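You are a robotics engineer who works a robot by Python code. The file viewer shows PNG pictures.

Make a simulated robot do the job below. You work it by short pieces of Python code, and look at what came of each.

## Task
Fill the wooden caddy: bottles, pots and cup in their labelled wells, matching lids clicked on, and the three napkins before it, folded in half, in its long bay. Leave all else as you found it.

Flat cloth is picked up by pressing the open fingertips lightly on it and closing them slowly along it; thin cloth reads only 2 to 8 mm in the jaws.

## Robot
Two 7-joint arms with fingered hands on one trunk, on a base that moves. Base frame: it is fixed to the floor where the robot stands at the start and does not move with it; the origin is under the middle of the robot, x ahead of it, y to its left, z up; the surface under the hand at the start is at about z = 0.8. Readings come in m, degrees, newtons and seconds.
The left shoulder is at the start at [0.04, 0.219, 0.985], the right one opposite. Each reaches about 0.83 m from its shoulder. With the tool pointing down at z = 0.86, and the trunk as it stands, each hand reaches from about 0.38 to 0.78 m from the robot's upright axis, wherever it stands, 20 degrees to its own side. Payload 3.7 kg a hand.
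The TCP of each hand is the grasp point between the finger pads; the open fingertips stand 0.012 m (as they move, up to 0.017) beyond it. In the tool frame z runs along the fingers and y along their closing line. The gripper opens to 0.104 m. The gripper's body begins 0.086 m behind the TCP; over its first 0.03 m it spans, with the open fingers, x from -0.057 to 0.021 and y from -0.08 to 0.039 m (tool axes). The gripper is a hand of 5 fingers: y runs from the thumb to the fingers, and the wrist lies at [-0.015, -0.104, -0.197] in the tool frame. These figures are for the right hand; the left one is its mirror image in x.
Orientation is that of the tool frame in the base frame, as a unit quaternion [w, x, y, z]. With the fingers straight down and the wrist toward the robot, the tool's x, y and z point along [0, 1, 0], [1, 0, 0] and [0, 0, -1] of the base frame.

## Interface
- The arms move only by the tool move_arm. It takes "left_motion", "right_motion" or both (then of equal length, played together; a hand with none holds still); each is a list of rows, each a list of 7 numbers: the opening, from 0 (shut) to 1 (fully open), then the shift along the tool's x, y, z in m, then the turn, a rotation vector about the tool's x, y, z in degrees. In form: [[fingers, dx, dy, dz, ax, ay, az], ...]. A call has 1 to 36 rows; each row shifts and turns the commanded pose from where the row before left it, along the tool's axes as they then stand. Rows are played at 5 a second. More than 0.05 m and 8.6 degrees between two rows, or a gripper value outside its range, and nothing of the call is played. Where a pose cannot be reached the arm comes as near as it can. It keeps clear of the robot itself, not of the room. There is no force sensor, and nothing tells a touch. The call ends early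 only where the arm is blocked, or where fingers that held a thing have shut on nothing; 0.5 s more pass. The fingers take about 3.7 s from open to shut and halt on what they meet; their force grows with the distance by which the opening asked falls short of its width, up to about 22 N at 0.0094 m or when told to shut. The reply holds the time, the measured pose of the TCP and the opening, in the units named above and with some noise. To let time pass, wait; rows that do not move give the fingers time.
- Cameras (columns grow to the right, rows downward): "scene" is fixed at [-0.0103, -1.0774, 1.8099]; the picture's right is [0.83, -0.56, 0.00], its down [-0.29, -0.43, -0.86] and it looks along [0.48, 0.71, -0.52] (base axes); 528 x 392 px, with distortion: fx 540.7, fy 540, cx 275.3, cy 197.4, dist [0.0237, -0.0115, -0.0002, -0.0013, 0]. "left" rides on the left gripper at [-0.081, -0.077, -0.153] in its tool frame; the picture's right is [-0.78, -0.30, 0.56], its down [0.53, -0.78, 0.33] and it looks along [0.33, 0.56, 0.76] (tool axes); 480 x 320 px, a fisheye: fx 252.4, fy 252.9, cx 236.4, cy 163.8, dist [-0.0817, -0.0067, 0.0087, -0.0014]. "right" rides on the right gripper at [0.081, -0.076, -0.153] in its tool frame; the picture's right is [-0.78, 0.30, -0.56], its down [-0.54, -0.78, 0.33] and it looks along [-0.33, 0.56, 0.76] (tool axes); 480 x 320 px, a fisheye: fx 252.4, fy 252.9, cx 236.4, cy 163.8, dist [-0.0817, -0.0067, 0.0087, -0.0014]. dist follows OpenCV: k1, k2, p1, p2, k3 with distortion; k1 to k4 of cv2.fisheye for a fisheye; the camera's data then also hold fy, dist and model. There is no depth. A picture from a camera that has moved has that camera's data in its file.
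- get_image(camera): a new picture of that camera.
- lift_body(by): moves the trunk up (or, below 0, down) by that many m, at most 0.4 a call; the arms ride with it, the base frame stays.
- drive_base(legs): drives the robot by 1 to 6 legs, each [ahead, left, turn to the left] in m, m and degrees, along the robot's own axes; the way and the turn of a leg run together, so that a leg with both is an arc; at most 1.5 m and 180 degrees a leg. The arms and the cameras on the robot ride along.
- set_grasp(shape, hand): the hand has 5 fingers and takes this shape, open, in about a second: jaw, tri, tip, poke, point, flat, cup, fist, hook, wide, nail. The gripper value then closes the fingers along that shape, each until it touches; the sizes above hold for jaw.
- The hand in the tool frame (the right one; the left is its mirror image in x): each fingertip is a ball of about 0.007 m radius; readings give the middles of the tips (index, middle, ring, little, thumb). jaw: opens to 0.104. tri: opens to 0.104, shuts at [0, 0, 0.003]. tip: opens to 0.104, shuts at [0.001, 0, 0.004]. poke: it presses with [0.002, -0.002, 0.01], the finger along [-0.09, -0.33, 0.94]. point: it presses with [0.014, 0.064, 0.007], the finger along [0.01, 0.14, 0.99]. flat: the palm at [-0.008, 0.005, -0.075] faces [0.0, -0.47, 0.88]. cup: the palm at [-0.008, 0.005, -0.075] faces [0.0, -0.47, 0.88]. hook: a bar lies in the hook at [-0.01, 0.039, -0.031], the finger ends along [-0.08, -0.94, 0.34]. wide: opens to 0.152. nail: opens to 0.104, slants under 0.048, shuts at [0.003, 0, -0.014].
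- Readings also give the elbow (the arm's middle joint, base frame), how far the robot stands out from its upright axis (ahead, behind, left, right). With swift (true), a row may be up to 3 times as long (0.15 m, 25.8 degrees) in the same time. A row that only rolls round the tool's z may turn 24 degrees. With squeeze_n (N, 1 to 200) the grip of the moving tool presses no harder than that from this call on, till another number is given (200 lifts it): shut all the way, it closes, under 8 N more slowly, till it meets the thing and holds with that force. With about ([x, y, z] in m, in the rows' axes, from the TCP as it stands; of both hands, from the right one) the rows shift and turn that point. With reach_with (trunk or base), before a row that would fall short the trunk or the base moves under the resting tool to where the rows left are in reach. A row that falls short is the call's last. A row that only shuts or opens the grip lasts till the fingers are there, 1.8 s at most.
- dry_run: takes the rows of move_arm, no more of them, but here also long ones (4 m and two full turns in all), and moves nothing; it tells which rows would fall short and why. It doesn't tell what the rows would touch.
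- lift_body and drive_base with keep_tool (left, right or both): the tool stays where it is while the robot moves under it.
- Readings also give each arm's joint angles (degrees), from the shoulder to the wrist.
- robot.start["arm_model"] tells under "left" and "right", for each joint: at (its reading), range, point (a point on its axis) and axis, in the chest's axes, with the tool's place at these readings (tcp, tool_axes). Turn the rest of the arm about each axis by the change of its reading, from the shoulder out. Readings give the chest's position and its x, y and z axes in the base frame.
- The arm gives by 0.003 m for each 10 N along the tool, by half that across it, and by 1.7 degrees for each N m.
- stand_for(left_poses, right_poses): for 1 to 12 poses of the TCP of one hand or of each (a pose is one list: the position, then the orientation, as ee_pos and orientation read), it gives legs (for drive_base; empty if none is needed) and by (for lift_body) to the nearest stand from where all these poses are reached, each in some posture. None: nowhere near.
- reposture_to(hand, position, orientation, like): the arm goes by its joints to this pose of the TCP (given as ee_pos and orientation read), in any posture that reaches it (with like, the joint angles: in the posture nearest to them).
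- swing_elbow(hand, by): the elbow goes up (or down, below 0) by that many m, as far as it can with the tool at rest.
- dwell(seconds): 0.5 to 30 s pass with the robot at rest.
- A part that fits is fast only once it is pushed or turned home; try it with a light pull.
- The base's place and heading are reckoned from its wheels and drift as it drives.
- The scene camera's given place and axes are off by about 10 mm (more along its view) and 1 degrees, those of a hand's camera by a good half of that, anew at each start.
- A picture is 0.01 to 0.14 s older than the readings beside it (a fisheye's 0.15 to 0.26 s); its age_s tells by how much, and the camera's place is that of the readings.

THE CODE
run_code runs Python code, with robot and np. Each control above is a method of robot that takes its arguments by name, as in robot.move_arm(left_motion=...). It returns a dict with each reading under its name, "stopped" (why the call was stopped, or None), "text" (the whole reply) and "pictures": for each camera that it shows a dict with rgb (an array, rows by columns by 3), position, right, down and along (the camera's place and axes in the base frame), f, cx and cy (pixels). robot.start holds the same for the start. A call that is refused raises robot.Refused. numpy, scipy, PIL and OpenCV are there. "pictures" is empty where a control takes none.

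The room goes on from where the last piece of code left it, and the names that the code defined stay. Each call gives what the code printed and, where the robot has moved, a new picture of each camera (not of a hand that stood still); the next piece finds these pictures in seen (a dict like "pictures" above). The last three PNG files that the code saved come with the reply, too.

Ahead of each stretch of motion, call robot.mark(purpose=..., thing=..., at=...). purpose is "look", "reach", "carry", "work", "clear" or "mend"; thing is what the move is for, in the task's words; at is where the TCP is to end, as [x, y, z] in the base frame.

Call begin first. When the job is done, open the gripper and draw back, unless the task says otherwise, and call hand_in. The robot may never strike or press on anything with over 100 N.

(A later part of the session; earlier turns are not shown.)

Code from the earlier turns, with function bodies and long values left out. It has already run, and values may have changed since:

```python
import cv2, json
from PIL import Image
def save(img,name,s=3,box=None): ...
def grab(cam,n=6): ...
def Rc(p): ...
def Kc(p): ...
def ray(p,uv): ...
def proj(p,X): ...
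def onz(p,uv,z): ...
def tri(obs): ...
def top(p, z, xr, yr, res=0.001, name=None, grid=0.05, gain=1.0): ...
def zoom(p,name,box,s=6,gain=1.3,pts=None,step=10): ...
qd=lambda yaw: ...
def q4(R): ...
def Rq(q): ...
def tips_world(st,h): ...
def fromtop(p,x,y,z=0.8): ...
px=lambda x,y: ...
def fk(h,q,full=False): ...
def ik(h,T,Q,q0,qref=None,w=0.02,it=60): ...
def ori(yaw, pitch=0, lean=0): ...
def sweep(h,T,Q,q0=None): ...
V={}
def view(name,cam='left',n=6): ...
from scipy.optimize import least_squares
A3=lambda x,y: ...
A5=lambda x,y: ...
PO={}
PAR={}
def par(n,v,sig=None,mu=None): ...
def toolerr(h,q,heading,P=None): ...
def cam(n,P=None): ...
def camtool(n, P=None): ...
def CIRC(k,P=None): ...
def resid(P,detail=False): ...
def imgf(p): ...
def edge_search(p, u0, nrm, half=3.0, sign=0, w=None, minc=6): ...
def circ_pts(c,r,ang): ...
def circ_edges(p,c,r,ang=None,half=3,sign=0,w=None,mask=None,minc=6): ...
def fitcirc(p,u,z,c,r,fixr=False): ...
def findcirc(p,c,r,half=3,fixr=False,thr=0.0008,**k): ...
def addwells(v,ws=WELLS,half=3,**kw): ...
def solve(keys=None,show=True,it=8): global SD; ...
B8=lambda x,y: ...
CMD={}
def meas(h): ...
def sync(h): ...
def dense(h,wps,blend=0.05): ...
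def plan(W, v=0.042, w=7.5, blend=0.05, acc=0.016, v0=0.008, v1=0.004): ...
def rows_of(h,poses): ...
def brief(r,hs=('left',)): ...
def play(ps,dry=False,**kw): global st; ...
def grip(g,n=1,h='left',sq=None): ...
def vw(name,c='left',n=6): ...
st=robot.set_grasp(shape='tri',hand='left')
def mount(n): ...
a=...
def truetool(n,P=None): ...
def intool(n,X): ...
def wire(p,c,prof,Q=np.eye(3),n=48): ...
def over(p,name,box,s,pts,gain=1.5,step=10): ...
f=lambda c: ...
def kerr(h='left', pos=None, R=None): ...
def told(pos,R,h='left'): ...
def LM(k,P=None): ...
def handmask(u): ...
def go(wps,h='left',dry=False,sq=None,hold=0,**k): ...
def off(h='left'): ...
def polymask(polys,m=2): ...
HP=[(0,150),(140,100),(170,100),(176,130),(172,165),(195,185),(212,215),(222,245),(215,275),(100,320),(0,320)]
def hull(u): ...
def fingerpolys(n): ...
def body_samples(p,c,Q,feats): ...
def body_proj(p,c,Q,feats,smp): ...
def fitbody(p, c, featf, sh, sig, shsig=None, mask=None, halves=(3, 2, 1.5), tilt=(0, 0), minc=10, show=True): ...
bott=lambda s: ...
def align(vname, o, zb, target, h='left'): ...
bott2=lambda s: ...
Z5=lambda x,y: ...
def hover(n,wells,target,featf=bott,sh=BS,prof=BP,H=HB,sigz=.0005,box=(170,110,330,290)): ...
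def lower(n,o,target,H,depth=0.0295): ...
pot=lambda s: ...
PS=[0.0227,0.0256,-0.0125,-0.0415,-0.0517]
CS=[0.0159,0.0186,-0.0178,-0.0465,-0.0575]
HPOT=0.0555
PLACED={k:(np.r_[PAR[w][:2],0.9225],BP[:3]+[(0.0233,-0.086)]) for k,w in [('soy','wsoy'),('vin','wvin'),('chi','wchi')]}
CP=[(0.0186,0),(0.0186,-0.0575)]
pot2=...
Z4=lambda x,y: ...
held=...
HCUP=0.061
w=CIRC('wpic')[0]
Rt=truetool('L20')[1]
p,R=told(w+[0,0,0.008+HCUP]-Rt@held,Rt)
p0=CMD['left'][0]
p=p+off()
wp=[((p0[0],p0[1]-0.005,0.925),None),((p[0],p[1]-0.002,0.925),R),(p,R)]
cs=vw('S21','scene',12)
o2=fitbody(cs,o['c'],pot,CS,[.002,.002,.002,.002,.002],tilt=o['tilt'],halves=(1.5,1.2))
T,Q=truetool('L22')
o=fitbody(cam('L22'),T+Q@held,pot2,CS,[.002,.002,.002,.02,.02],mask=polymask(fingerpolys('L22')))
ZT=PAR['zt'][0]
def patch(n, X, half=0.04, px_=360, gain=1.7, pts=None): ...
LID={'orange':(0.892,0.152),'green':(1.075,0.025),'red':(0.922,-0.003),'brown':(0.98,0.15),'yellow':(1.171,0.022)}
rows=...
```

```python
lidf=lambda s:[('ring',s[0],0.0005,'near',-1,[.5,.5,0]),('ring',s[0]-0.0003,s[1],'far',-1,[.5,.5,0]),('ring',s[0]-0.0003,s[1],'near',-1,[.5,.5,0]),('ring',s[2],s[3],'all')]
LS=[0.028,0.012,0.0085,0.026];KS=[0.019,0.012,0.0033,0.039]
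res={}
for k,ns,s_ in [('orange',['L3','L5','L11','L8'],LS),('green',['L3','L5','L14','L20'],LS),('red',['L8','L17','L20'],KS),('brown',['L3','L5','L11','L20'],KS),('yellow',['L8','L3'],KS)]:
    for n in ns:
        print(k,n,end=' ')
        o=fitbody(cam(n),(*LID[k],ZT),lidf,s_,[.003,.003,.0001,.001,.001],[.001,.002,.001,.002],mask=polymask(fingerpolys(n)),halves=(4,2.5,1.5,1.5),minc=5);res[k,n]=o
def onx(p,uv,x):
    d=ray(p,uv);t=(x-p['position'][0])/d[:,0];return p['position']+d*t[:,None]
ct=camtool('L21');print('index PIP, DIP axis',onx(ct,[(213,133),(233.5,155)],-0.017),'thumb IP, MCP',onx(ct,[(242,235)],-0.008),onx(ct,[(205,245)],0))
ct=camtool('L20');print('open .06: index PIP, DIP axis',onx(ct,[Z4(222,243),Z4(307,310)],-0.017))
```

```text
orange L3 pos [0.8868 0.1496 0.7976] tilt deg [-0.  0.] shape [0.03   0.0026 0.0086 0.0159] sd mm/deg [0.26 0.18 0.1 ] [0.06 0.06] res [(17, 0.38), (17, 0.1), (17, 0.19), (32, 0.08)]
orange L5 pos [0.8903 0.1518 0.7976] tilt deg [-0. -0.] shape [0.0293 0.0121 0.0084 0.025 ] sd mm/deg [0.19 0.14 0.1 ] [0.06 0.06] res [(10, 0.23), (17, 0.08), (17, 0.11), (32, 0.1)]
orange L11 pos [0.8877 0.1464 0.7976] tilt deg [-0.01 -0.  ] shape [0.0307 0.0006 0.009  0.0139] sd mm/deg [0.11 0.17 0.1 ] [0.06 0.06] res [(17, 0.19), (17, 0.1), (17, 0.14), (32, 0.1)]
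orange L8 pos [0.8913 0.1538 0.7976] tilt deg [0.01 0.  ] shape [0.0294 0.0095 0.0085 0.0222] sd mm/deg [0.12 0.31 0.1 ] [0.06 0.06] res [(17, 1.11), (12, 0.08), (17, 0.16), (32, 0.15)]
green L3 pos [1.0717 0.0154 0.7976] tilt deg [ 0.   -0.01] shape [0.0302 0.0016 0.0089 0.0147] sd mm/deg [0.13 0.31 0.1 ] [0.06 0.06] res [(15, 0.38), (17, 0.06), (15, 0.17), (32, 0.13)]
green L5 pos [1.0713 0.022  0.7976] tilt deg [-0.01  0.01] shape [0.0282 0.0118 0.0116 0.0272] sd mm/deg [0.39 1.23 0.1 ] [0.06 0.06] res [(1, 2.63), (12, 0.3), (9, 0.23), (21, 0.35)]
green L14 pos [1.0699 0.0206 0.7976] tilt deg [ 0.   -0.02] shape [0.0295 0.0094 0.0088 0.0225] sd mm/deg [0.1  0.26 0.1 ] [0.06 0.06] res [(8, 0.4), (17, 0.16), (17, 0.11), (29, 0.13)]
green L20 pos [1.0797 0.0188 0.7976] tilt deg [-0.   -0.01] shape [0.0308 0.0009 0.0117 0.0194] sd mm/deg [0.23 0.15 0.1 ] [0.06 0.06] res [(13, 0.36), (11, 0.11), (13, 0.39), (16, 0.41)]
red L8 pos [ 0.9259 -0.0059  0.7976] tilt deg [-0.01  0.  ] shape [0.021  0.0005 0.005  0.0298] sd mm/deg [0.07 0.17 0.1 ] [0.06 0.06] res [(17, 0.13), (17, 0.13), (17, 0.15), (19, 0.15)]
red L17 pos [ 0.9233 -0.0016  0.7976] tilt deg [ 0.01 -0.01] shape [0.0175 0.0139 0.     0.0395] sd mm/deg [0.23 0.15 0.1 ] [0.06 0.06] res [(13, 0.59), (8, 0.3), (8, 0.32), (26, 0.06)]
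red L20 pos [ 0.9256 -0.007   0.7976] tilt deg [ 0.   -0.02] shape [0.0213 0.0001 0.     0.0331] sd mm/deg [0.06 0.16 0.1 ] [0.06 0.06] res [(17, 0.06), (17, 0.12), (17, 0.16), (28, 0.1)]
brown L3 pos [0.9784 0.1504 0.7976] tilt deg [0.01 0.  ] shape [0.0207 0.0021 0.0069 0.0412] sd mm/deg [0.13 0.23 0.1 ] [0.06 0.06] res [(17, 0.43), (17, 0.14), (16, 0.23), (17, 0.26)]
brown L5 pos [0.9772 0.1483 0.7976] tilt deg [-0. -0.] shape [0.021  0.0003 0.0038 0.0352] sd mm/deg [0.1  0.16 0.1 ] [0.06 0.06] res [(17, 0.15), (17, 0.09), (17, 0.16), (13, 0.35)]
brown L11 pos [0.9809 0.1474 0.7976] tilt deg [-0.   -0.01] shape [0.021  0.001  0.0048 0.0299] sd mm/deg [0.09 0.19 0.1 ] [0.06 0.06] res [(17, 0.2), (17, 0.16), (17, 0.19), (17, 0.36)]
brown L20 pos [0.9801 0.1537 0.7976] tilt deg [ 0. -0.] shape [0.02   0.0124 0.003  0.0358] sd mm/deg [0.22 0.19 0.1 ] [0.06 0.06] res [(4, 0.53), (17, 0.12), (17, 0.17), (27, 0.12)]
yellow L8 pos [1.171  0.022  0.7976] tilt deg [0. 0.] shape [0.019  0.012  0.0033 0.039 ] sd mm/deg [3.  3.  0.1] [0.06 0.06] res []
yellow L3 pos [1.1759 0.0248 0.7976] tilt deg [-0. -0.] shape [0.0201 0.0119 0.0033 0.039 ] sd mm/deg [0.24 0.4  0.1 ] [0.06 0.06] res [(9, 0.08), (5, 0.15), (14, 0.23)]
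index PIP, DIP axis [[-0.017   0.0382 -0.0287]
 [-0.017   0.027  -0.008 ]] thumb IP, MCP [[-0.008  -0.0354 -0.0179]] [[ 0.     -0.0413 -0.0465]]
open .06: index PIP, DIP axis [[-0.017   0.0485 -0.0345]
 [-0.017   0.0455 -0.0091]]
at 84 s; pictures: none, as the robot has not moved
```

```python
def multicirc(c,r,ns,halves=(3,2,1.5),sign=-1,w=[.5,.5,0],ang=None):
    x=np.r_[c,r]
    for h in halves:
        obs=[(cam(n),circ_edges(cam(n),x[:3],x[3],half=h,sign=sign,w=w,mask=polymask(fingerpolys(n),0) if V[n]['cam']=='left' else None,minc=5)) for n in ns]
        obs=[o_ for o_ in obs if len(o_[1])]
        f=lambda y:np.concatenate([np.linalg.norm(onz(p,u,y[2])[:,:2]-y[:2],axis=1)-y[3] for p,u in obs])
        s=least_squares(f,x,loss='cauchy',f_scale=0.0003,x_scale=0.001);x=s.x
    return x,[len(o_[1]) for o_ in obs],np.round(np.median(np.abs(s.fun))*1000,2)
LT={}
for k,c_,r_,ns in [('orange',(0.8903,0.1518),0.029,['L3','L5','L11','L8','L9','L12','L1']),('green',(1.0705,0.0215),0.029,['L3','L5','L14','L20']),('red',(0.923,-0.002),0.02,['L8','L17','L20','L3']),('brown',(0.98,0.1535),0.02,['L3','L5','L11','L20','L12']),('yellow',(1.175,0.0245),0.02,['L8','L3','L2'])]:
    LT[k]=multicirc((*c_,ZT+0.012),r_,ns);print(k,LT[k],LT[k][0][2]-ZT)
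    if r_>0.025: print('   knob',multicirc((*LT[k][0][:2],ZT+0.025),0.0085,ns[:4],halves=(2,1.5),sign=0,w=None))
a=np.linspace(0,6.28,40)
def lidpts(k):
    x=LT[k][0];big=x[3]>0.025
    return np.vstack([circ_pts(x[:3],x[3],a),circ_pts((x[0],x[1],ZT),x[3],a),circ_pts(x[:3]+[0,0,0.013 if big else 0.027],0.0085 if big else 0.0035,a[::3]),circ_pts(x[:3],0.005 if big else 0.007,a[::3])])
rows=[[patch(n,(*LT[k][0][:2],0.815),pts=lidpts(k)) for n,k in r_] for r_ in [[('L5','orange'),('L11','orange'),('L14','green'),('L20','green')],[('L20','red'),('L17','red'),('L5','red'),('L11','brown')],[('L3','yellow'),('L17','brown'),('L9','orange'),('L8','yellow')]]]
Image.fromarray(np.vstack([np.hstack(r_) for r_ in rows])).save('a.png')
```

```text
orange (array([0.8919, 0.1527, 0.8122, 0.0286]), [30, 30, 30, 25, 13, 17, 29], np.float64(0.17)) 0.014639999365379297
   knob (array([0.8916, 0.1527, 0.8246, 0.0084]), [30, 30, 30, 30], np.float64(0.14))
green (array([1.0691, 0.0242, 0.8116, 0.0286]), [29, 28, 30, 20], np.float64(0.21)) 0.01402683328294152
   knob (array([1.0689, 0.0242, 0.8244, 0.0086]), [30, 30, 28, 30], np.float64(0.2))
red (array([0.9251, 0.0004, 0.8117, 0.0196]), [30, 28, 30, 26], np.float64(0.16)) 0.01417379472785918
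brown (array([0.9794, 0.1534, 0.8113, 0.0196]), [29, 30, 30, 30, 11], np.float64(0.16)) 0.013753633919634356
Traceback (most recent call last):
  File "code43", line 12, in <module>
    LT[k]=multicirc((*c_,ZT+0.012),r_,ns);print(k,LT[k],LT[k][0][2]-ZT)
          ~~~~~~~~~^^^^^^^^^^^^^^^^^^^^^^
  File "code43", line 8, in multicirc
    s=least_squares(f,x,loss='cauchy',f_scale=0.0003,x_scale=0.001);x=s.x
  File "code43", line 7, in <lambda>
    f=lambda y:np.concatenate([np.linalg.norm(onz(p,u,y[2])[:,:2]-y[:2],axis=1)-y[3] for p,u in obs])
               ~~~~~~~~~~~~~~^^^^^^^^^^^^^^^^^^^^^^^^^^^^^^^^^^^^^^^^^^^^^^^^^^^^^^^^^^^^^^^^^^^^^^^^
ValueError: need at least one array to concatenate
at 84 s; pictures: none, as the robot has not moved
```

```python
for n,uv in [('L8',(160.5,265.5)),('L3',(225.5,173.5)),('L2',(160.8,264.5))]: print(n,onz(cam(n),uv,0.8115))
LT['yellow']=(np.array([1.173,0.0235,0.8115,0.0196]),)
for n in ('L8','L3','L2','S2'):
    o=findcirc(cam(n),LT['yellow'][0][:3],0.0196,2.5 if n!='S2' else 1.5,fixr=True,sign=-1,w=[.5,.5,0],thr=0.002);print(n,o[0],len(o[2]))
    if n=='L3': LT['yellow'][0][:2]=o[0][:2]
a=np.linspace(0,6.28,40)
def lidpts(k):
    x=LT[k][0];big=x[3]>0.025
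    return np.vstack([circ_pts(x[:3],x[3],a),circ_pts((x[0],x[1],ZT),x[3],a),circ_pts(x[:3]+[0,0,0.0127 if big else 0.027],0.0085 if big else 0.0035,a[::3]),circ_pts(x[:3],0.005 if big else 0.007,a[::3])])
rows=[[patch(n,(*LT[k][0][:2],0.815),pts=lidpts(k)) for n,k in r_] for r_ in [[('L5','orange'),('L11','orange'),('L14','green'),('L20','green')],[('L20','red'),('L17','red'),('L5','red'),('L11','brown')],[('L3','yellow'),('L17','brown'),('L9','orange'),('L8','yellow')]]]
Image.fromarray(np.vstack([np.hstack(r_) for r_ in rows])).save('a.png')
for k,w_,z_,r_,ns in [('soy','wsoy',0.922,0.0141,['L9','L10','L12','L13']),('vin','wvin',0.922,0.0141,['L12','L13','L18']),('chi','wchi',0.922,0.0141,['L21','L22']),('gar','wgar',0.862,0.0229,['L18','L19','L21','L22']),('oni','woni',0.862,0.0229,['L21','L22'])]:
    print(k,multicirc((*PAR[w_][:2],z_),r_,ns,sign=1,w=None),PAR[w_])
```

```text
L8 [[1.1645 0.0282 0.8115]]
L3 [[1.1753 0.0271 0.8115]]
L2 [[1.1699 0.0276 0.8115]]
L8 [1.1733 0.026  0.8115] 28
L3 [1.1749 0.0262 0.8115] 26
L2 [1.1728 0.0271 0.8115] 21
S2 [1.1735 0.0259 0.8115] 27
soy (array([0.6687, 0.121 , 0.9223, 0.0142]), [30, 10, 30, 30], np.float64(0.1)) [0.6684 0.1203 0.0244]
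vin (array([0.7388, 0.1246, 0.9197, 0.0144]), [30, 30, 16], np.float64(0.16)) [0.7381 0.1255 0.0245]
Traceback (most recent call last):
  File "code44", line 14, in <module>
    print(k,multicirc((*PAR[w_][:2],z_),r_,ns,sign=1,w=None),PAR[w_])
            ~~~~~~~~~^^^^^^^^^^^^^^^^^^^^^^^^^^^^^^^^^^^^^^^
  File "code43", line 8, in multicirc
    s=least_squares(f,x,loss='cauchy',f_scale=0.0003,x_scale=0.001);x=s.x
  File "code43", line 7, in <lambda>
    f=lambda y:np.concatenate([np.linalg.norm(onz(p,u,y[2])[:,:2]-y[:2],axis=1)-y[3] for p,u in obs])
               ~~~~~~~~~~~~~~^^^^^^^^^^^^^^^^^^^^^^^^^^^^^^^^^^^^^^^^^^^^^^^^^^^^^^^^^^^^^^^^^^^^^^^^
ValueError: need at least one array to concatenate
at 84 s; pictures: a.png
```

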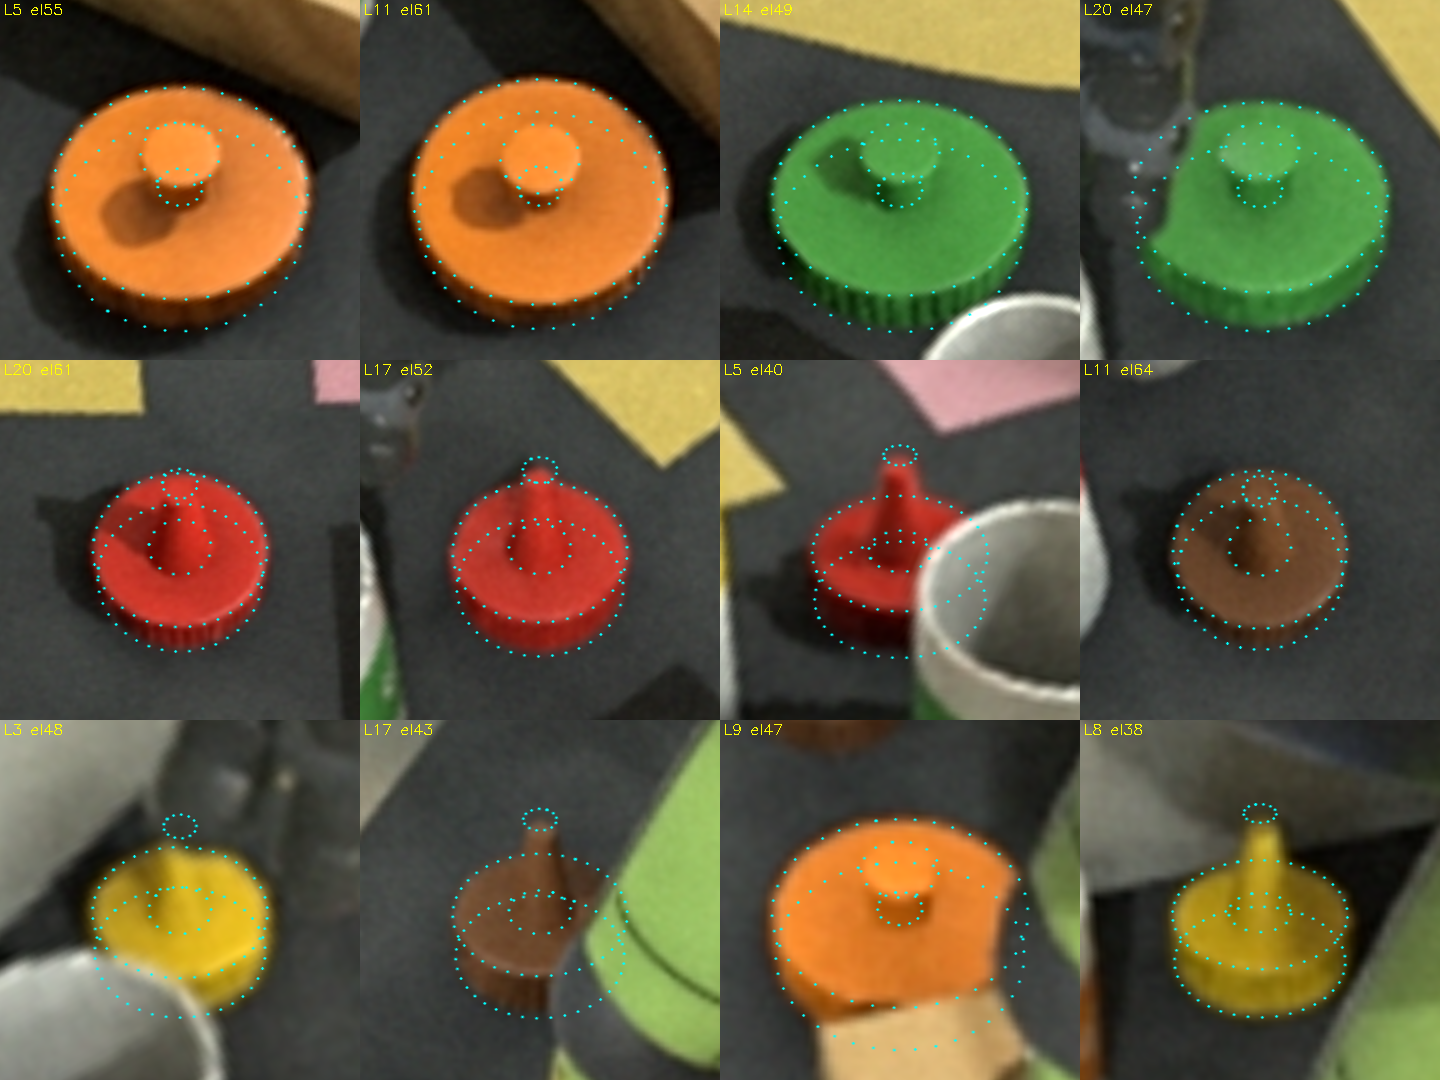

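```python
LT['yellow'][0][:2]=[1.174,0.0262]
PLACED['cup']=(np.r_[PAR['wpic'][:2],0.868],[(0.0186,0),(0.0186,-0.032)])
robot.mark(purpose="clear",thing="picks cup",at=[0.814,0.051,0.93])
grip(0.48)
robot.mark(purpose="reach",thing="garlic lid",at=[0.892,0.153,0.823])
sync('left');p0=CMD['left'][0]
y=LT['orange'][0];Rt=ori(-70);p,R=told(np.r_[y[:2],0.8117+0.008]-Rt@[0,-0.002,0.0037],Rt);print(p)
wp=[((p0[0],p0[1],0.955),None,0.48),((p[0],p[1],0.955),R,0.33),(p,R,None)]
go(wp,blend=[0.03,0.03],v=[0.03,0.042,0.025],hold=1)
c=vw('L23');print(st['left_fingertips'])
o=findcirc(c,y[:3],0.0286,3,fixr=True,sign=-1,w=[.5,.5,0],mask=polymask(fingerpolys('L23')));print(o[0],len(o[2]),intool('L23',o[0]))
over(c,'a.png',(170,110,370,300),6,o[2]);
```

```text
t 85.2 stopped None {"left joints allow a turn about the tool's z of": [230.0, -100.0]}
left [0.8158 0.0507 0.8575] err mm [-1.   0.7  0.9] deg [ 0.1   0.02 -0.06] w 0.0498 elbow [0.945, 0.359, 1.112] q [94.6, 64.7, -105.3, 112.4, 49.3, -79.0, 94.9]
[0.8926 0.1522 0.8215]
t 88.2 stopped None {"left joints allow a turn about the tool's z of": [210.0, -120.0]}
left [0.8918 0.1522 0.8225] err mm [-0.8 -0.   1. ] deg [-0.49 -0.02  0.1 ] w 0.0335 elbow [0.9769, 0.5191, 1.0961] q [94.3, 94.3, -111.5, 122.3, 46.8, -53.1, 61.3]
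[[-0.0074, 0.0246, 0.0049], [0.0084, 0.0235, 0.0031], [0.0254, -0.0072, -0.0551], [0.0364, -0.0079, -0.0619], [0.0, -0.0257, 0.0028]]
[0.8904 0.153  0.8122] 12 [-0.0004 -0.0026  0.0121]
at 88 s; pictures: scene, left, a.png
```

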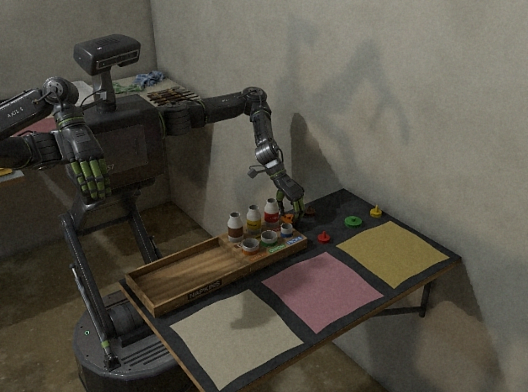

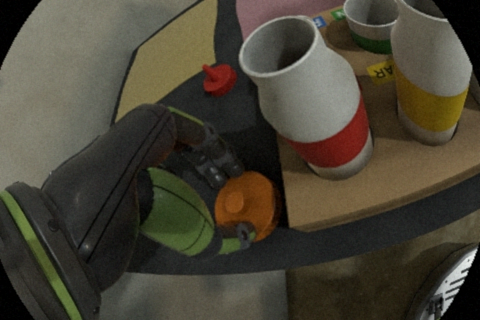

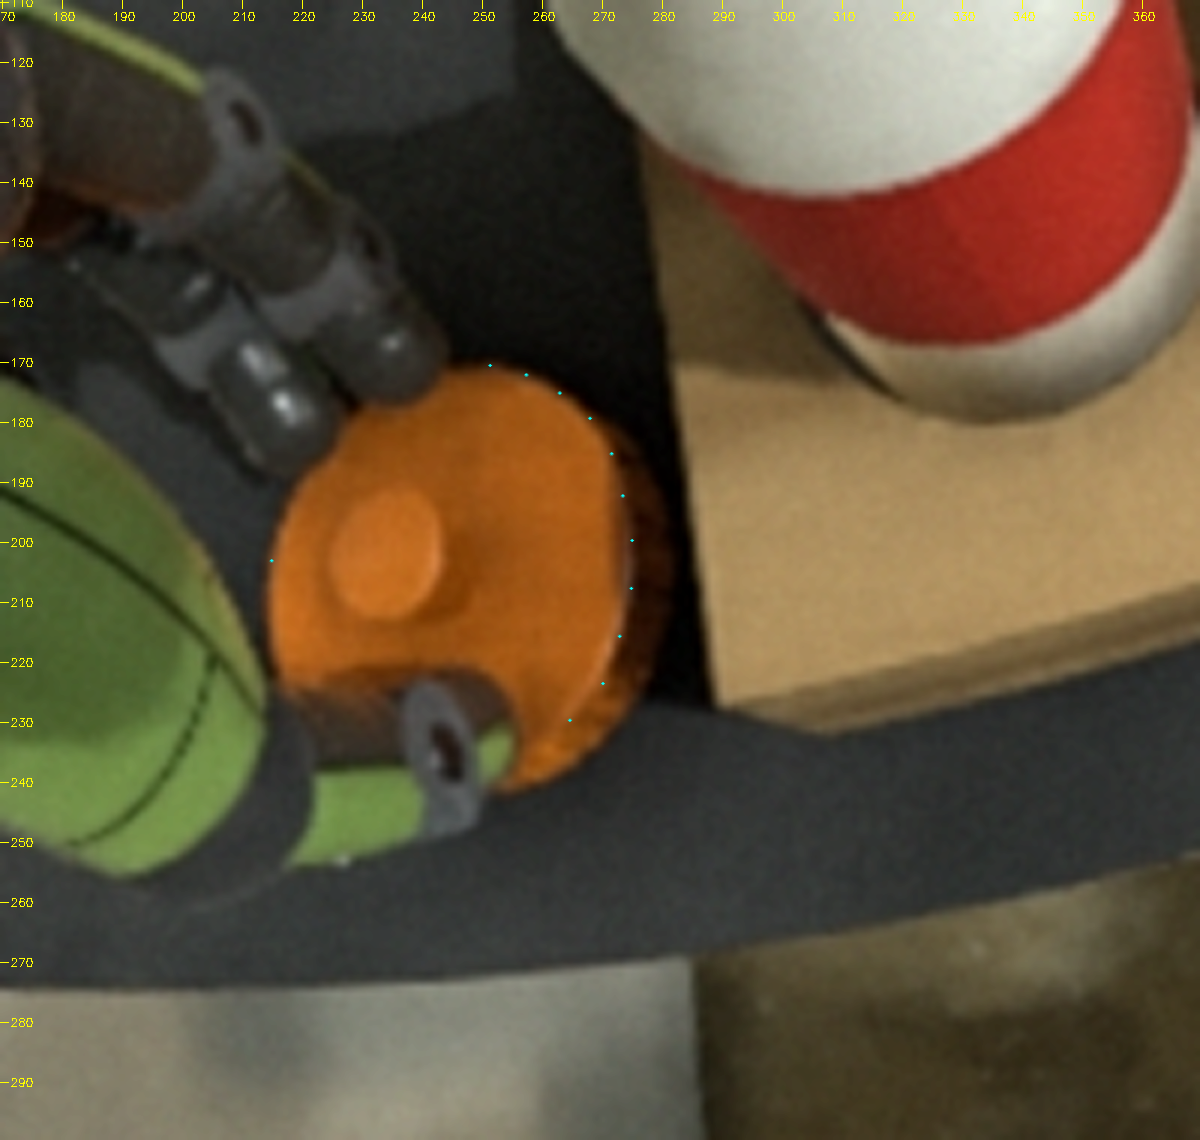

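```python
grip(0,sq=12);print(st['left_fingertips'])
c=vw('L24')
def fingerpolys(n):
    c=camtool(n);t=V[n]['tips'];out=[HP];a=np.linspace(0,6.28,12);ring=np.c_[np.cos(a),np.sin(a)]
    for i,b in ((0,(178,122)),(1,(172,143)),(4,(207,240))):
        u=proj(c,t[i])[0];b=np.array(b);d=u-b;nn=np.array([d[1],-d[0]])/np.linalg.norm(d)*(1 if i<4 else -1)
        m1=b+0.45*d+nn*(11 if i<4 else 2);m2=b+0.8*d+nn*(5 if i<4 else 4)
        for A_,B_,ra,rb in ((b,m1,13,11),(m1,m2,11,10),(m2,u,10,9.5)): out.append(hull(np.vstack([A_+ra*ring,B_+rb*ring])))
    return out
lidf=lambda s:[('ring',s[0],0,'far',-1,[.5,.5,0]),('ring',s[0],0,'near',-1,[.5,.5,0]),('ring',s[0]+0.0002,-0.0135,'near')]
o=fitbody(c,np.r_[o[0][:2],0.8117],lidf,[0.0286],[.002,.002,.001,.02,.02],mask=polymask(fingerpolys('L24'),0.5),halves=(3,2,1.5),minc=5);print(intool('L24',o['c']))
im=over(c,None,(170,110,370,300),6,o['um'])
for q in fingerpolys('L24'): cv2.polylines(im,[np.int32((np.array(q)-[170,110]+.5)*6)],True,(255,0,255),1)
Image.fromarray(im).save('a.png')
```

```text
t 90.1 stopped None {"left joints allow a turn about the tool's z of": [210.0, -120.0]}
left [0.8915 0.1522 0.8225] err mm [-1.1 -0.   1. ] deg [-0.4   0.12  0.1 ] w 0.007 elbow [0.9769, 0.5191, 1.0961] q [94.3, 94.3, -111.5, 122.3, 46.9, -53.1, 61.3]
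[[-0.0089, 0.0059, 0.0042], [0.0079, 0.0114, 0.0043], [0.0245, -0.0065, -0.0609], [0.0352, -0.0076, -0.0678], [-0.0007, -0.0135, 0.0035]]
pos [0.8898 0.1533 0.8114] tilt deg [-1.51 -0.02] shape [0.0286] sd mm/deg [0.32 0.21 0.71] [0.93 1.11] res [(3, 0.32), (7, 0.95), (5, 0.24)]
[-0.0006 -0.0029  0.0129]
at 90 s; pictures: scene, left, a.png
```

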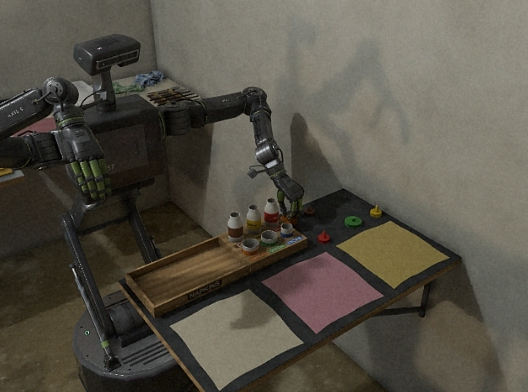

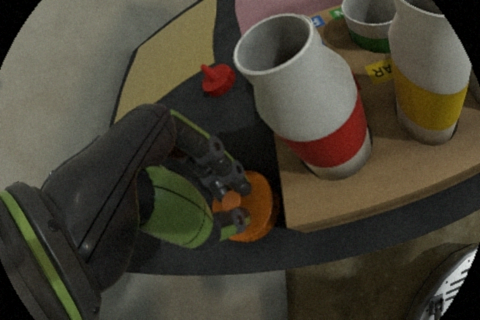

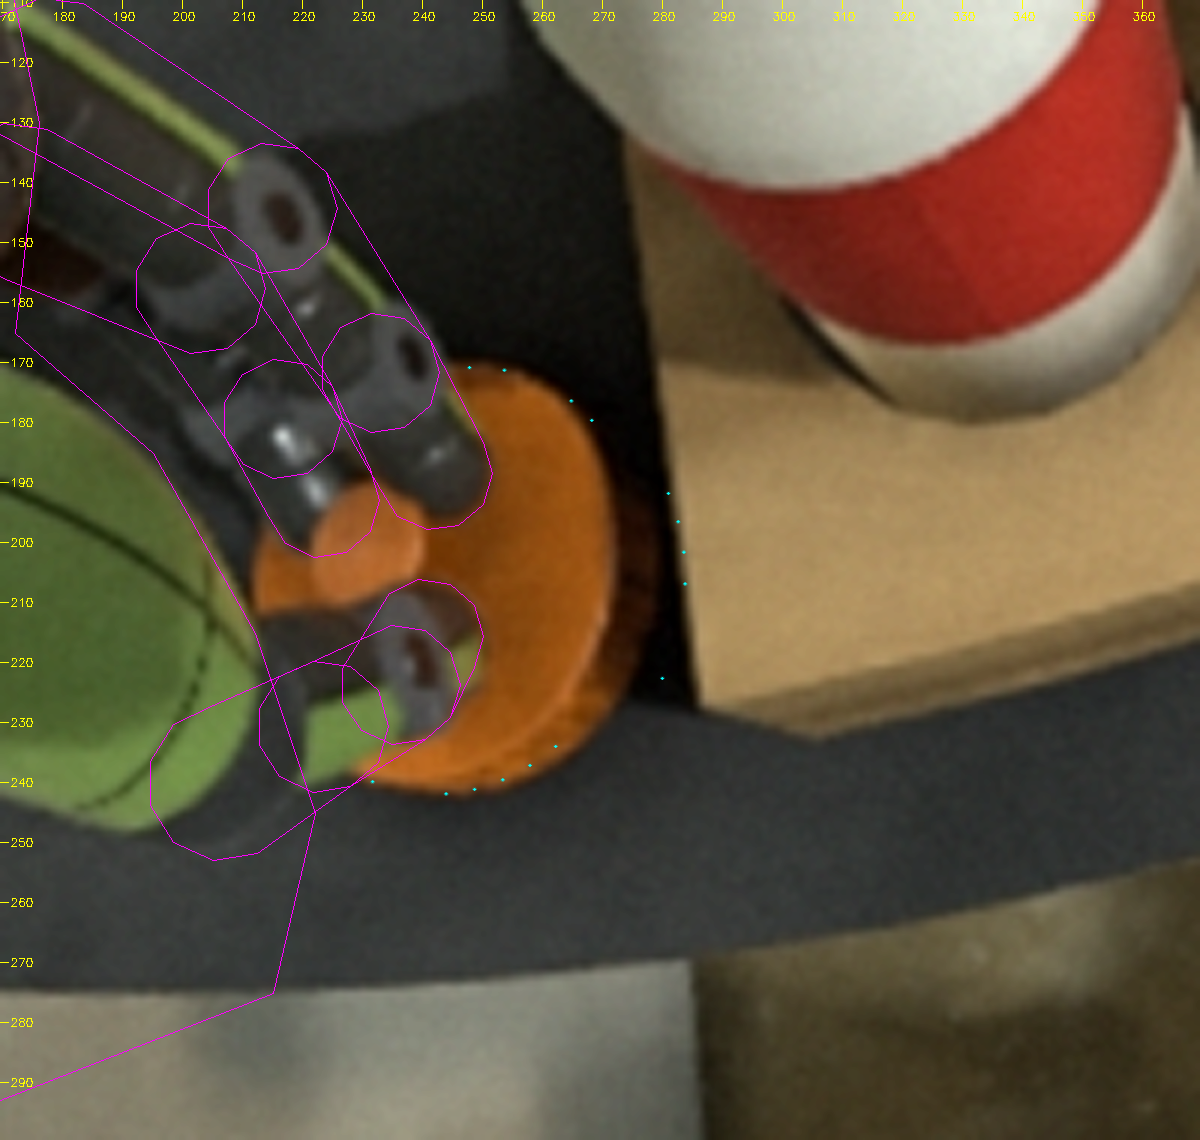

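```python
lidf=lambda s:[('ring',s[0],0,'far',-1,[.5,.5,0]),('ring',s[0],0,'near',-1,[.5,.5,0]),('ring',s[0]+0.0002,-0.0135,'near'),('ring',0.0085,0.0127,'all')]
T,Q=truetool('L24')
o=fitbody(cam('L24'),T+Q@[0.002,-0.001,0.0128],lambda s:[lidf(s)[i] for i in (0,1,3)],[0.0286],[.002,.002,.0005,.005,.005],mask=polymask(fingerpolys('L24'),0.5),halves=(3,2,1.5),minc=5);held=intool('L24',o['c']);print(held)
for k,w_,z_,r_,ns in [('gar','wgar',0.862,0.0229,['L18','L19','L21','L22']),('oni','woni',0.862,0.0229,['L21','L22','L23'])]:
    for n in ns:
        q=findcirc(cam(n),(*PAR[w_][:2],z_),r_,4,sign=1);print(k,n,q and (q[0],q[1],len(q[2])))
ZP=ZT+0.0085+0.0555;print(ZP)
w=np.r_[PAR['wgar'][:2],ZP];Rt=ori(-50);p,R=told(w+[0,0,0.006+0.014]-Rt@held,Rt);p0=CMD['left'][0]
robot.mark(purpose="carry",thing="garlic lid",at=[float(w[0]),float(w[1]),0.876])
wp=[((p0[0],p0[1],0.97),None),((p[0]+0.005,p[1],0.96),R),(p,R)]
go(wp,dry=True)
go(wp,blend=[0.03,0.04],hold=2)
c=vw('L25');zoom(V['L25'],'a.png',(170,110,370,300),6,1.7);print(st['left_fingertips'])
```

```text
pos [0.8926 0.152  0.8117] tilt deg [-0.07  0.11] shape [0.0286] sd mm/deg [0.21 0.13 0.33] [0.27 0.23] res [(4, 0.09), (15, 0.32), (8, 0.13)]
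[ 0.0016 -0.0008  0.0126]
gar L18 (array([0.6749, 0.041 , 0.862 ]), np.float64(0.022595112338376102), 30)
gar L19 (array([0.6753, 0.0405, 0.862 ]), np.float64(0.02323360141253912), 30)
gar L21 (array([0.6746, 0.0408, 0.862 ]), np.float64(0.023190217278260174), 29)
gar L22 (array([0.675 , 0.0405, 0.862 ]), np.float64(0.02284428996216593), 30)
oni L21 (array([0.7447, 0.0456, 0.862 ]), np.float64(0.023091635693060185), 30)
oni L22 (array([0.7438, 0.0452, 0.862 ]), np.float64(0.022755555967560005), 30)
oni L23 (array([0.7451, 0.0479, 0.862 ]), np.float64(0.022195294889200377), 17)
0.8615723781983646
12 rows: every row is in reach
left fingertips at the last pose, as now bent (base frame): [[0.672, 0.028, 0.888], [0.688, 0.035, 0.888], [0.689, 0.06, 0.953], [0.697, 0.067, 0.959], [0.666, 0.049, 0.888]]
t 93.5 stopped None {"left joints allow a turn about the tool's z of": [250.0, -100.0]}
left [0.6734 0.0381 0.8923] err mm [-1.  -1.2 -0.1] deg [-0.49 -0.2  -0.05] w 0.007 elbow [0.8739, 0.2649, 1.1332] q [97.6, 43.2, -102.4, 113.2, 56.2, -92.8, 108.1]
[[-0.0089, 0.0059, 0.0042], [0.0081, 0.0104, 0.0038], [0.0255, -0.005, -0.0646], [0.0379, -0.0057, -0.0693], [-0.0007, -0.0135, 0.0035]]
at 93 s; pictures: scene, left, a.png
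```

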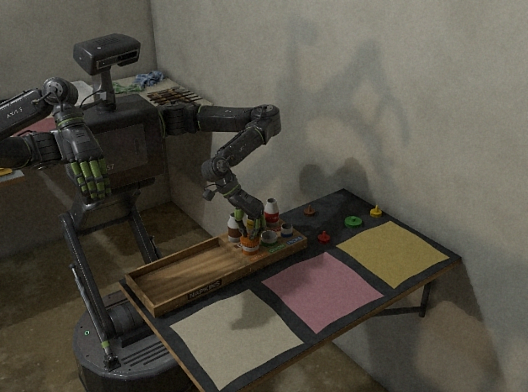

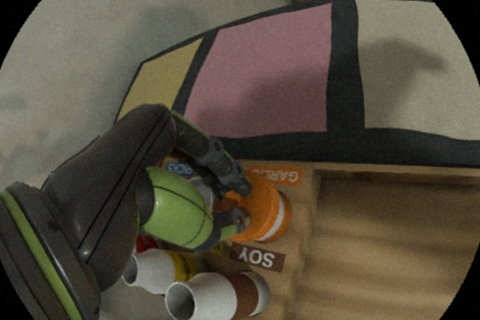

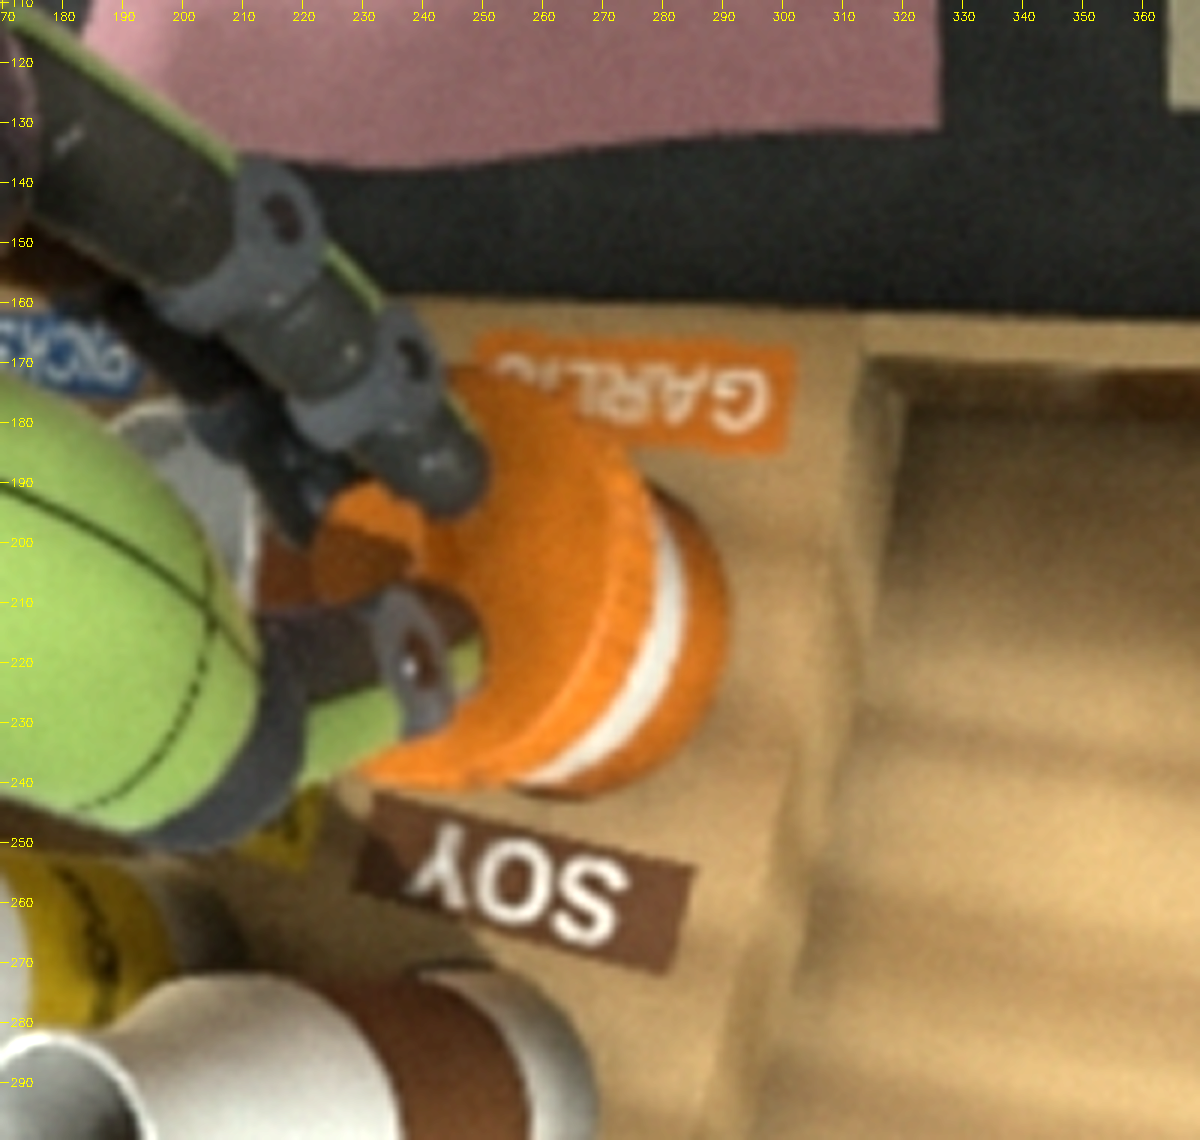

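```python
Z6=lambda x,y:(170+(x+.5)/6-.5,110+(y+.5)/6-.5)
PO['L25','pNW']=np.array(Z6(941,129));PO['L25','bNE']=np.array(Z6(1168,110))
par('msoy',[0.6687,0.121,0.9223,0.0142]);par('mvin',[0.7388,0.1246,0.9215,0.0142]);par('mgar',[0.675,0.0406,0.862,0.0229]);par('moni',[0.7443,0.0454,0.862,0.0229]);par('mchi',[0.808,0.13,0.922,0.0142])
for n,ks in [('L9',['msoy']),('L12',['msoy','mvin']),('L18',['mgar','mvin']),('L21',['mgar','moni','mchi']),('L24',['mchi','moni']),('L25',['msoy'])]: addwells(n,ks,half=4)
solve(show=['left','zt','zc','vL25','vL24','msoy','mvin','mchi','mgar','moni'],it=4);ZT=PAR['zt'][0];ZC=PAR['zc'][0]
def lidhover(n,mouth,ring,featf,sh,H=0.014,box=(200,150,320,270),sigt=0.015):
    c=cam(n);T,Q=truetool(n);c0=T+Q@held;mk=polymask(fingerpolys(n),0.5)
    o=fitbody(c,c0,featf,sh,[.002,.002,.0005,sigt,sigt],mask=mk,halves=(2.5,2,1.5),minc=5);print('in tool',intool(n,o['c']))
    mk2=polymask(fingerpolys(n)+[hull(wire(c,o['c'],[(sh[0],0),(sh[0],-H)],o['Q']))],1.2)
    q=fitbody(c,PAR[mouth][:3],ring,[0.],[.002,.002,.0001,.0001,.0001],mask=mk2,halves=(2.5,2,1.5),minc=8)
    print('lid bottom',o['c']+o['Q']@[0,0,-H],'mouth here',q['c'],'mouth known',PAR[mouth][:3])
    over(c,'a.png',box,9,np.vstack([o['um'],q['um']]),1.7);return o,q
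lidf=lambda s:[('ring',s[0],0,'far'),('ring',s[0],0,'near'),('ring',s[0]+0.0001,-0.0137,'near',1,[0,0,1.]),('ring',0.0085,0.0127,'all')]
potring=lambda s:[('ring',0.0256,-0.0125,'near',-1,[0,0,1.])]
o,q=lidhover('L25','mgar',potring,lidf,[0.0286])
cs=vw('S25','scene',12)
over(cs,'b.png',(225,210,280,262),20,np.vstack([wire(cs,o['c'],[(0.0286,0),(0.0286,-0.014)],o['Q']),wire(cs,q['c'],[(0.0253,0),(0.0256,-0.0125)])]));
```

```text
L9 msoy [0.6687 0.1209 0.9223] 0.0142 30 0.08
L12 msoy [0.6687 0.1211 0.9223] 0.0142 30 0.08
L12 mvin [0.7387 0.1257 0.9215] 0.0142 30 0.09
L18 mgar [0.6749 0.041  0.862 ] 0.0226 30 0.09
L18 mvin [0.7367 0.1231 0.9215] 0.0136 26 0.07
L21 mgar [0.6746 0.0408 0.862 ] 0.0232 29 0.06
L21 moni [0.7447 0.0456 0.862 ] 0.0231 30 0.08
L21 mchi [0.8074 0.1296 0.922 ] 0.014 28 0.1
L24 mchi [0.8082 0.1303 0.922 ] 0.0144 28 0.04
L24 moni [0.746  0.0458 0.862 ] 0.0218 17 0.23
L25 msoy [0.6688 0.1202 0.9223] 0.014 24 0.06
cost 149.5115964521207 2772
left [ 0.0025  0.0058 -0.0003 -0.0126  0.0009 -0.0073] +- [0.0011 0.0009 0.0014 0.0019 0.0018 0.0035]
zt [0.7973] +- [0.0019]
zc [0.8352] +- [0.0018]
vL25 [-0.0004  0.0001  0.0002  0.     -0.      0.    ] +- [0.0005 0.0005 0.0006 0.0014 0.0015 0.0014]
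vL24 [-0.0005  0.0002 -0.0002  0.0001  0.0003 -0.0008] +- [0.0005 0.0006 0.0006 0.0015 0.0014 0.0014]
msoy [0.669  0.1212 0.9216 0.0142] +- [0.001  0.0008 0.0018 0.0001]
mvin [0.7391 0.1253 0.9197 0.0142] +- [0.0009 0.0008 0.0018 0.0001]
mchi [0.8081 0.1305 0.9209 0.0144] +- [0.0011 0.0009 0.0018 0.0001]
mgar [0.6753 0.0412 0.8614 0.0229] +- [0.0011 0.0009 0.0023 0.0002]
moni [0.7452 0.0461 0.8617 0.0228] +- [0.0011 0.0009 0.002  0.0002]
pos [0.675  0.0398 0.8806] tilt deg [0.33 0.78] shape [0.0286] sd mm/deg [0.2  0.08 0.34] [0.41 0.34] res [(4, 0.42), (15, 0.27), (14, 0.13), (12, 0.38)]
in tool [ 0.003  -0.      0.0132]
pos [0.6753 0.0408 0.8614] tilt deg [0. 0.] shape [0.] sd mm/deg [0.11 0.15 0.1 ] [0.01 0.01] res [(14, 0.08)]
lid bottom [0.6749 0.0399 0.8666] mouth here [0.6753 0.0408 0.8614] mouth known [0.6753 0.0412 0.8614]
at 93 s; pictures: a.png, b.png
```

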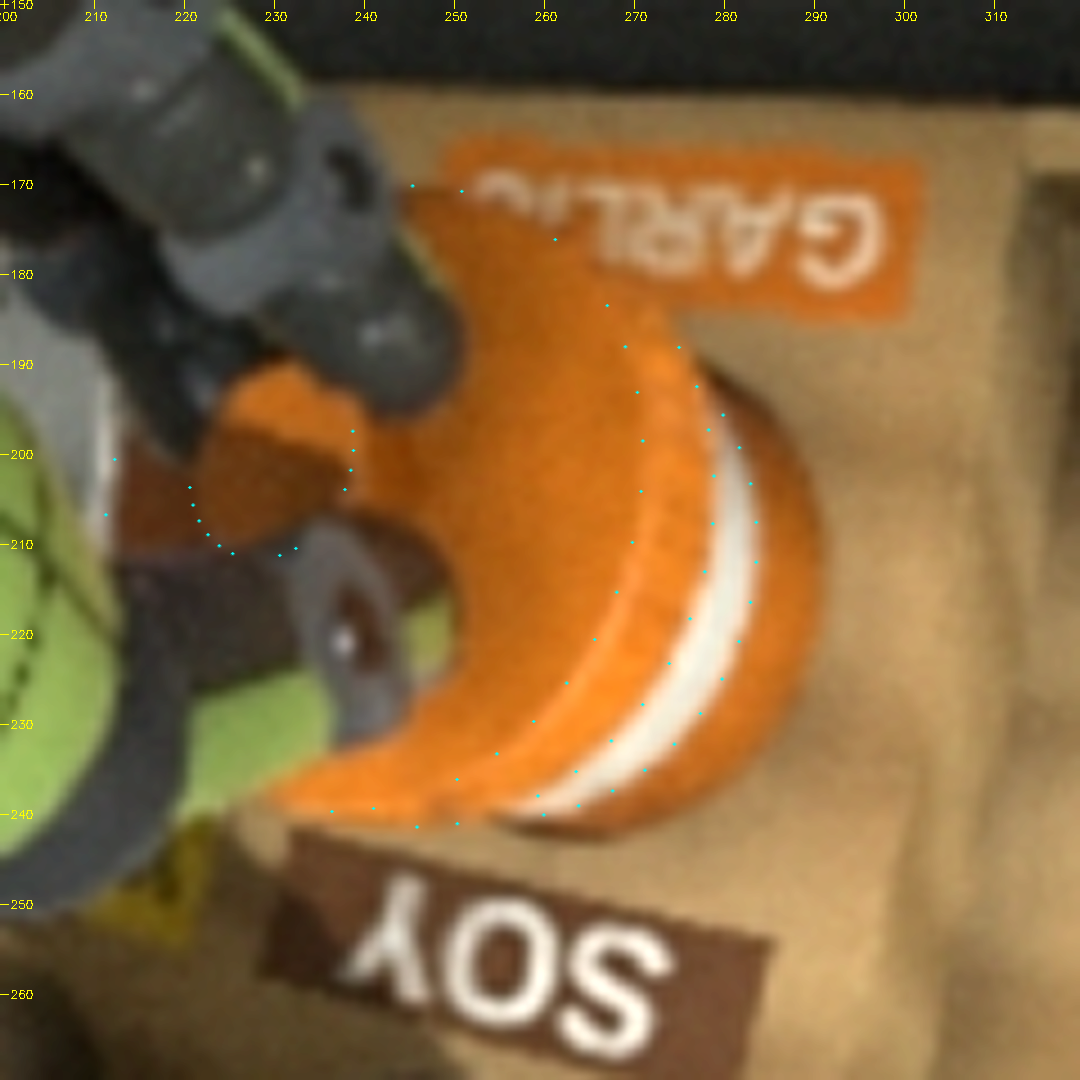

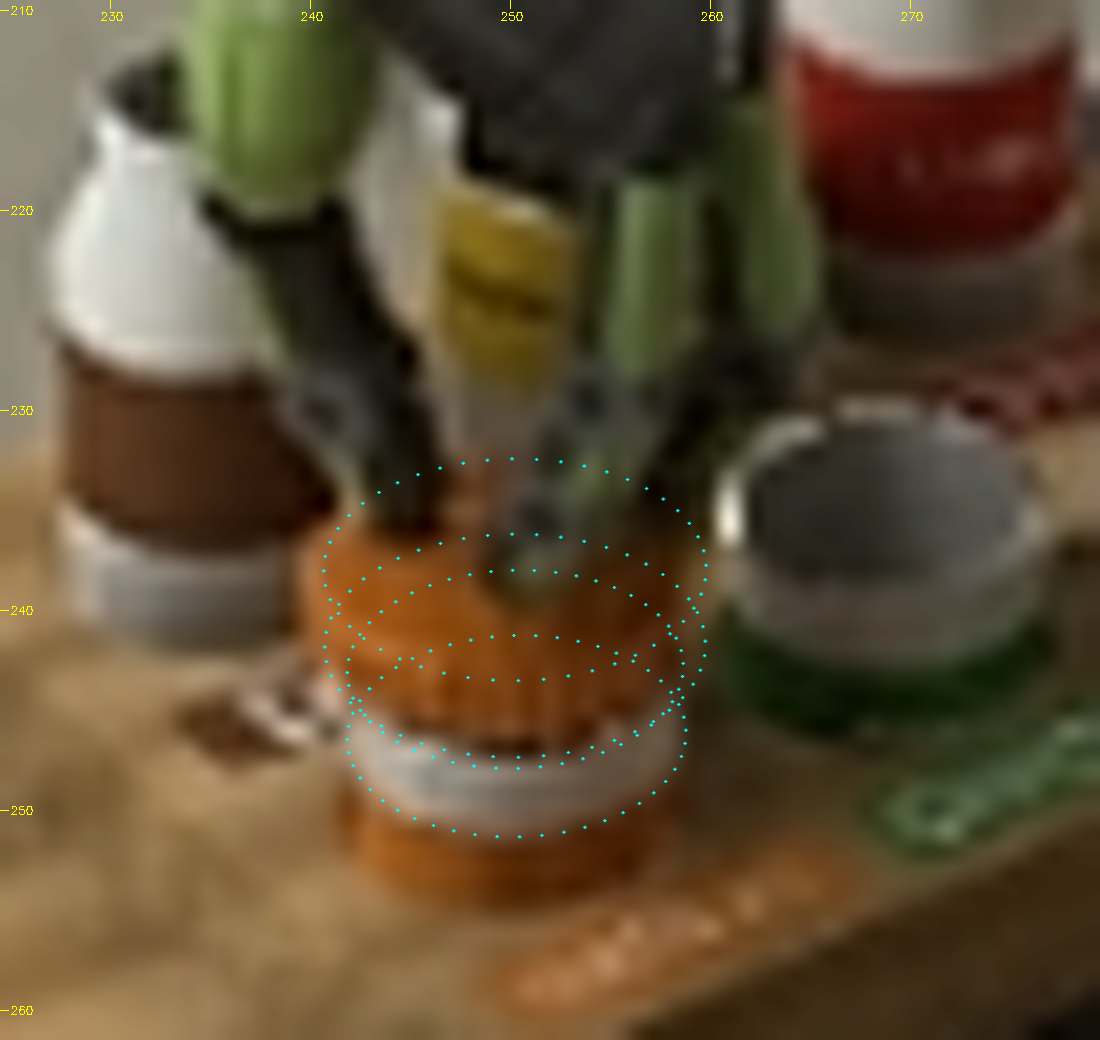

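```python
robot.mark(purpose="work",thing="garlic lid",at=[0.675,0.041,0.872])
p0,R=CMD['left'];e0=off();p=p0+[0.001,0.0008,0]
go([(p-[0,0,0.003],R),(p-[0,0,0.0175],R)],v=[0.003,0.004],blend=0.001,hold=1)
print('give mm',(e0-off())*1000,st['left_fingertips'])
c=vw('L26');addwells('L26',['msoy'],half=3);solve(['vL26'])
lidf2=lambda s:[('ring',s[0],0,'far'),('ring',s[0],0,'near'),('ring',0.0085,0.0127,'all')]
T,Q=truetool('L26');o=fitbody(cam('L26'),T+Q@held,lidf2,[0.0286],[.002,.002,.002,.02,.02],mask=polymask(fingerpolys('L26'),0.5),minc=5);print(intool('L26',o['c']))
cs=vw('S26','scene',12)
zoom(V['L26'],'a.png',(200,150,320,270),8,1.7);over(cs,'b.png',(225,210,280,262),18,wire(cs,(0.675,0.041,0.8634),[(0.0286,0),(0.0286,-0.014)]));
```

```text
t 95.0 stopped None {"left joints allow a turn about the tool's z of": [250.0, -80.0]}
left [0.6751 0.039  0.8761] err mm [-0.3 -1.1  1.2] deg [-0.42 -0.05  0.36] w 0.007 elbow [0.8739, 0.2651, 1.1289] q [96.7, 43.0, -104.4, 112.9, 54.8, -91.2, 109.8]
give mm [0.7 0.1 1.3] [[-0.0089, 0.0059, 0.0042], [0.0081, 0.0104, 0.0038], [0.0246, -0.004, -0.0653], [0.0379, -0.0057, -0.0693], [-0.0007, -0.0135, 0.0035]]
L26 msoy [0.6692 0.1203 0.9216] 0.014 23 0.04
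cost 150.62521108103303 2801
vL26 [-0.0003  0.0005  0.0002  0.0001 -0.0002  0.0001] +- [0.0005 0.0003 0.0004 0.0015 0.0015 0.0015]
pos [0.6774 0.0401 0.8639] tilt deg [ 0.41 -0.25] shape [0.0286] sd mm/deg [0.42 0.14 0.58] [0.66 0.55] res [(5, 0.76), (15, 0.27), (10, 0.51)]
[0.0028 0.001  0.0138]
at 95 s; pictures: scene, left, a.png, b.png
```

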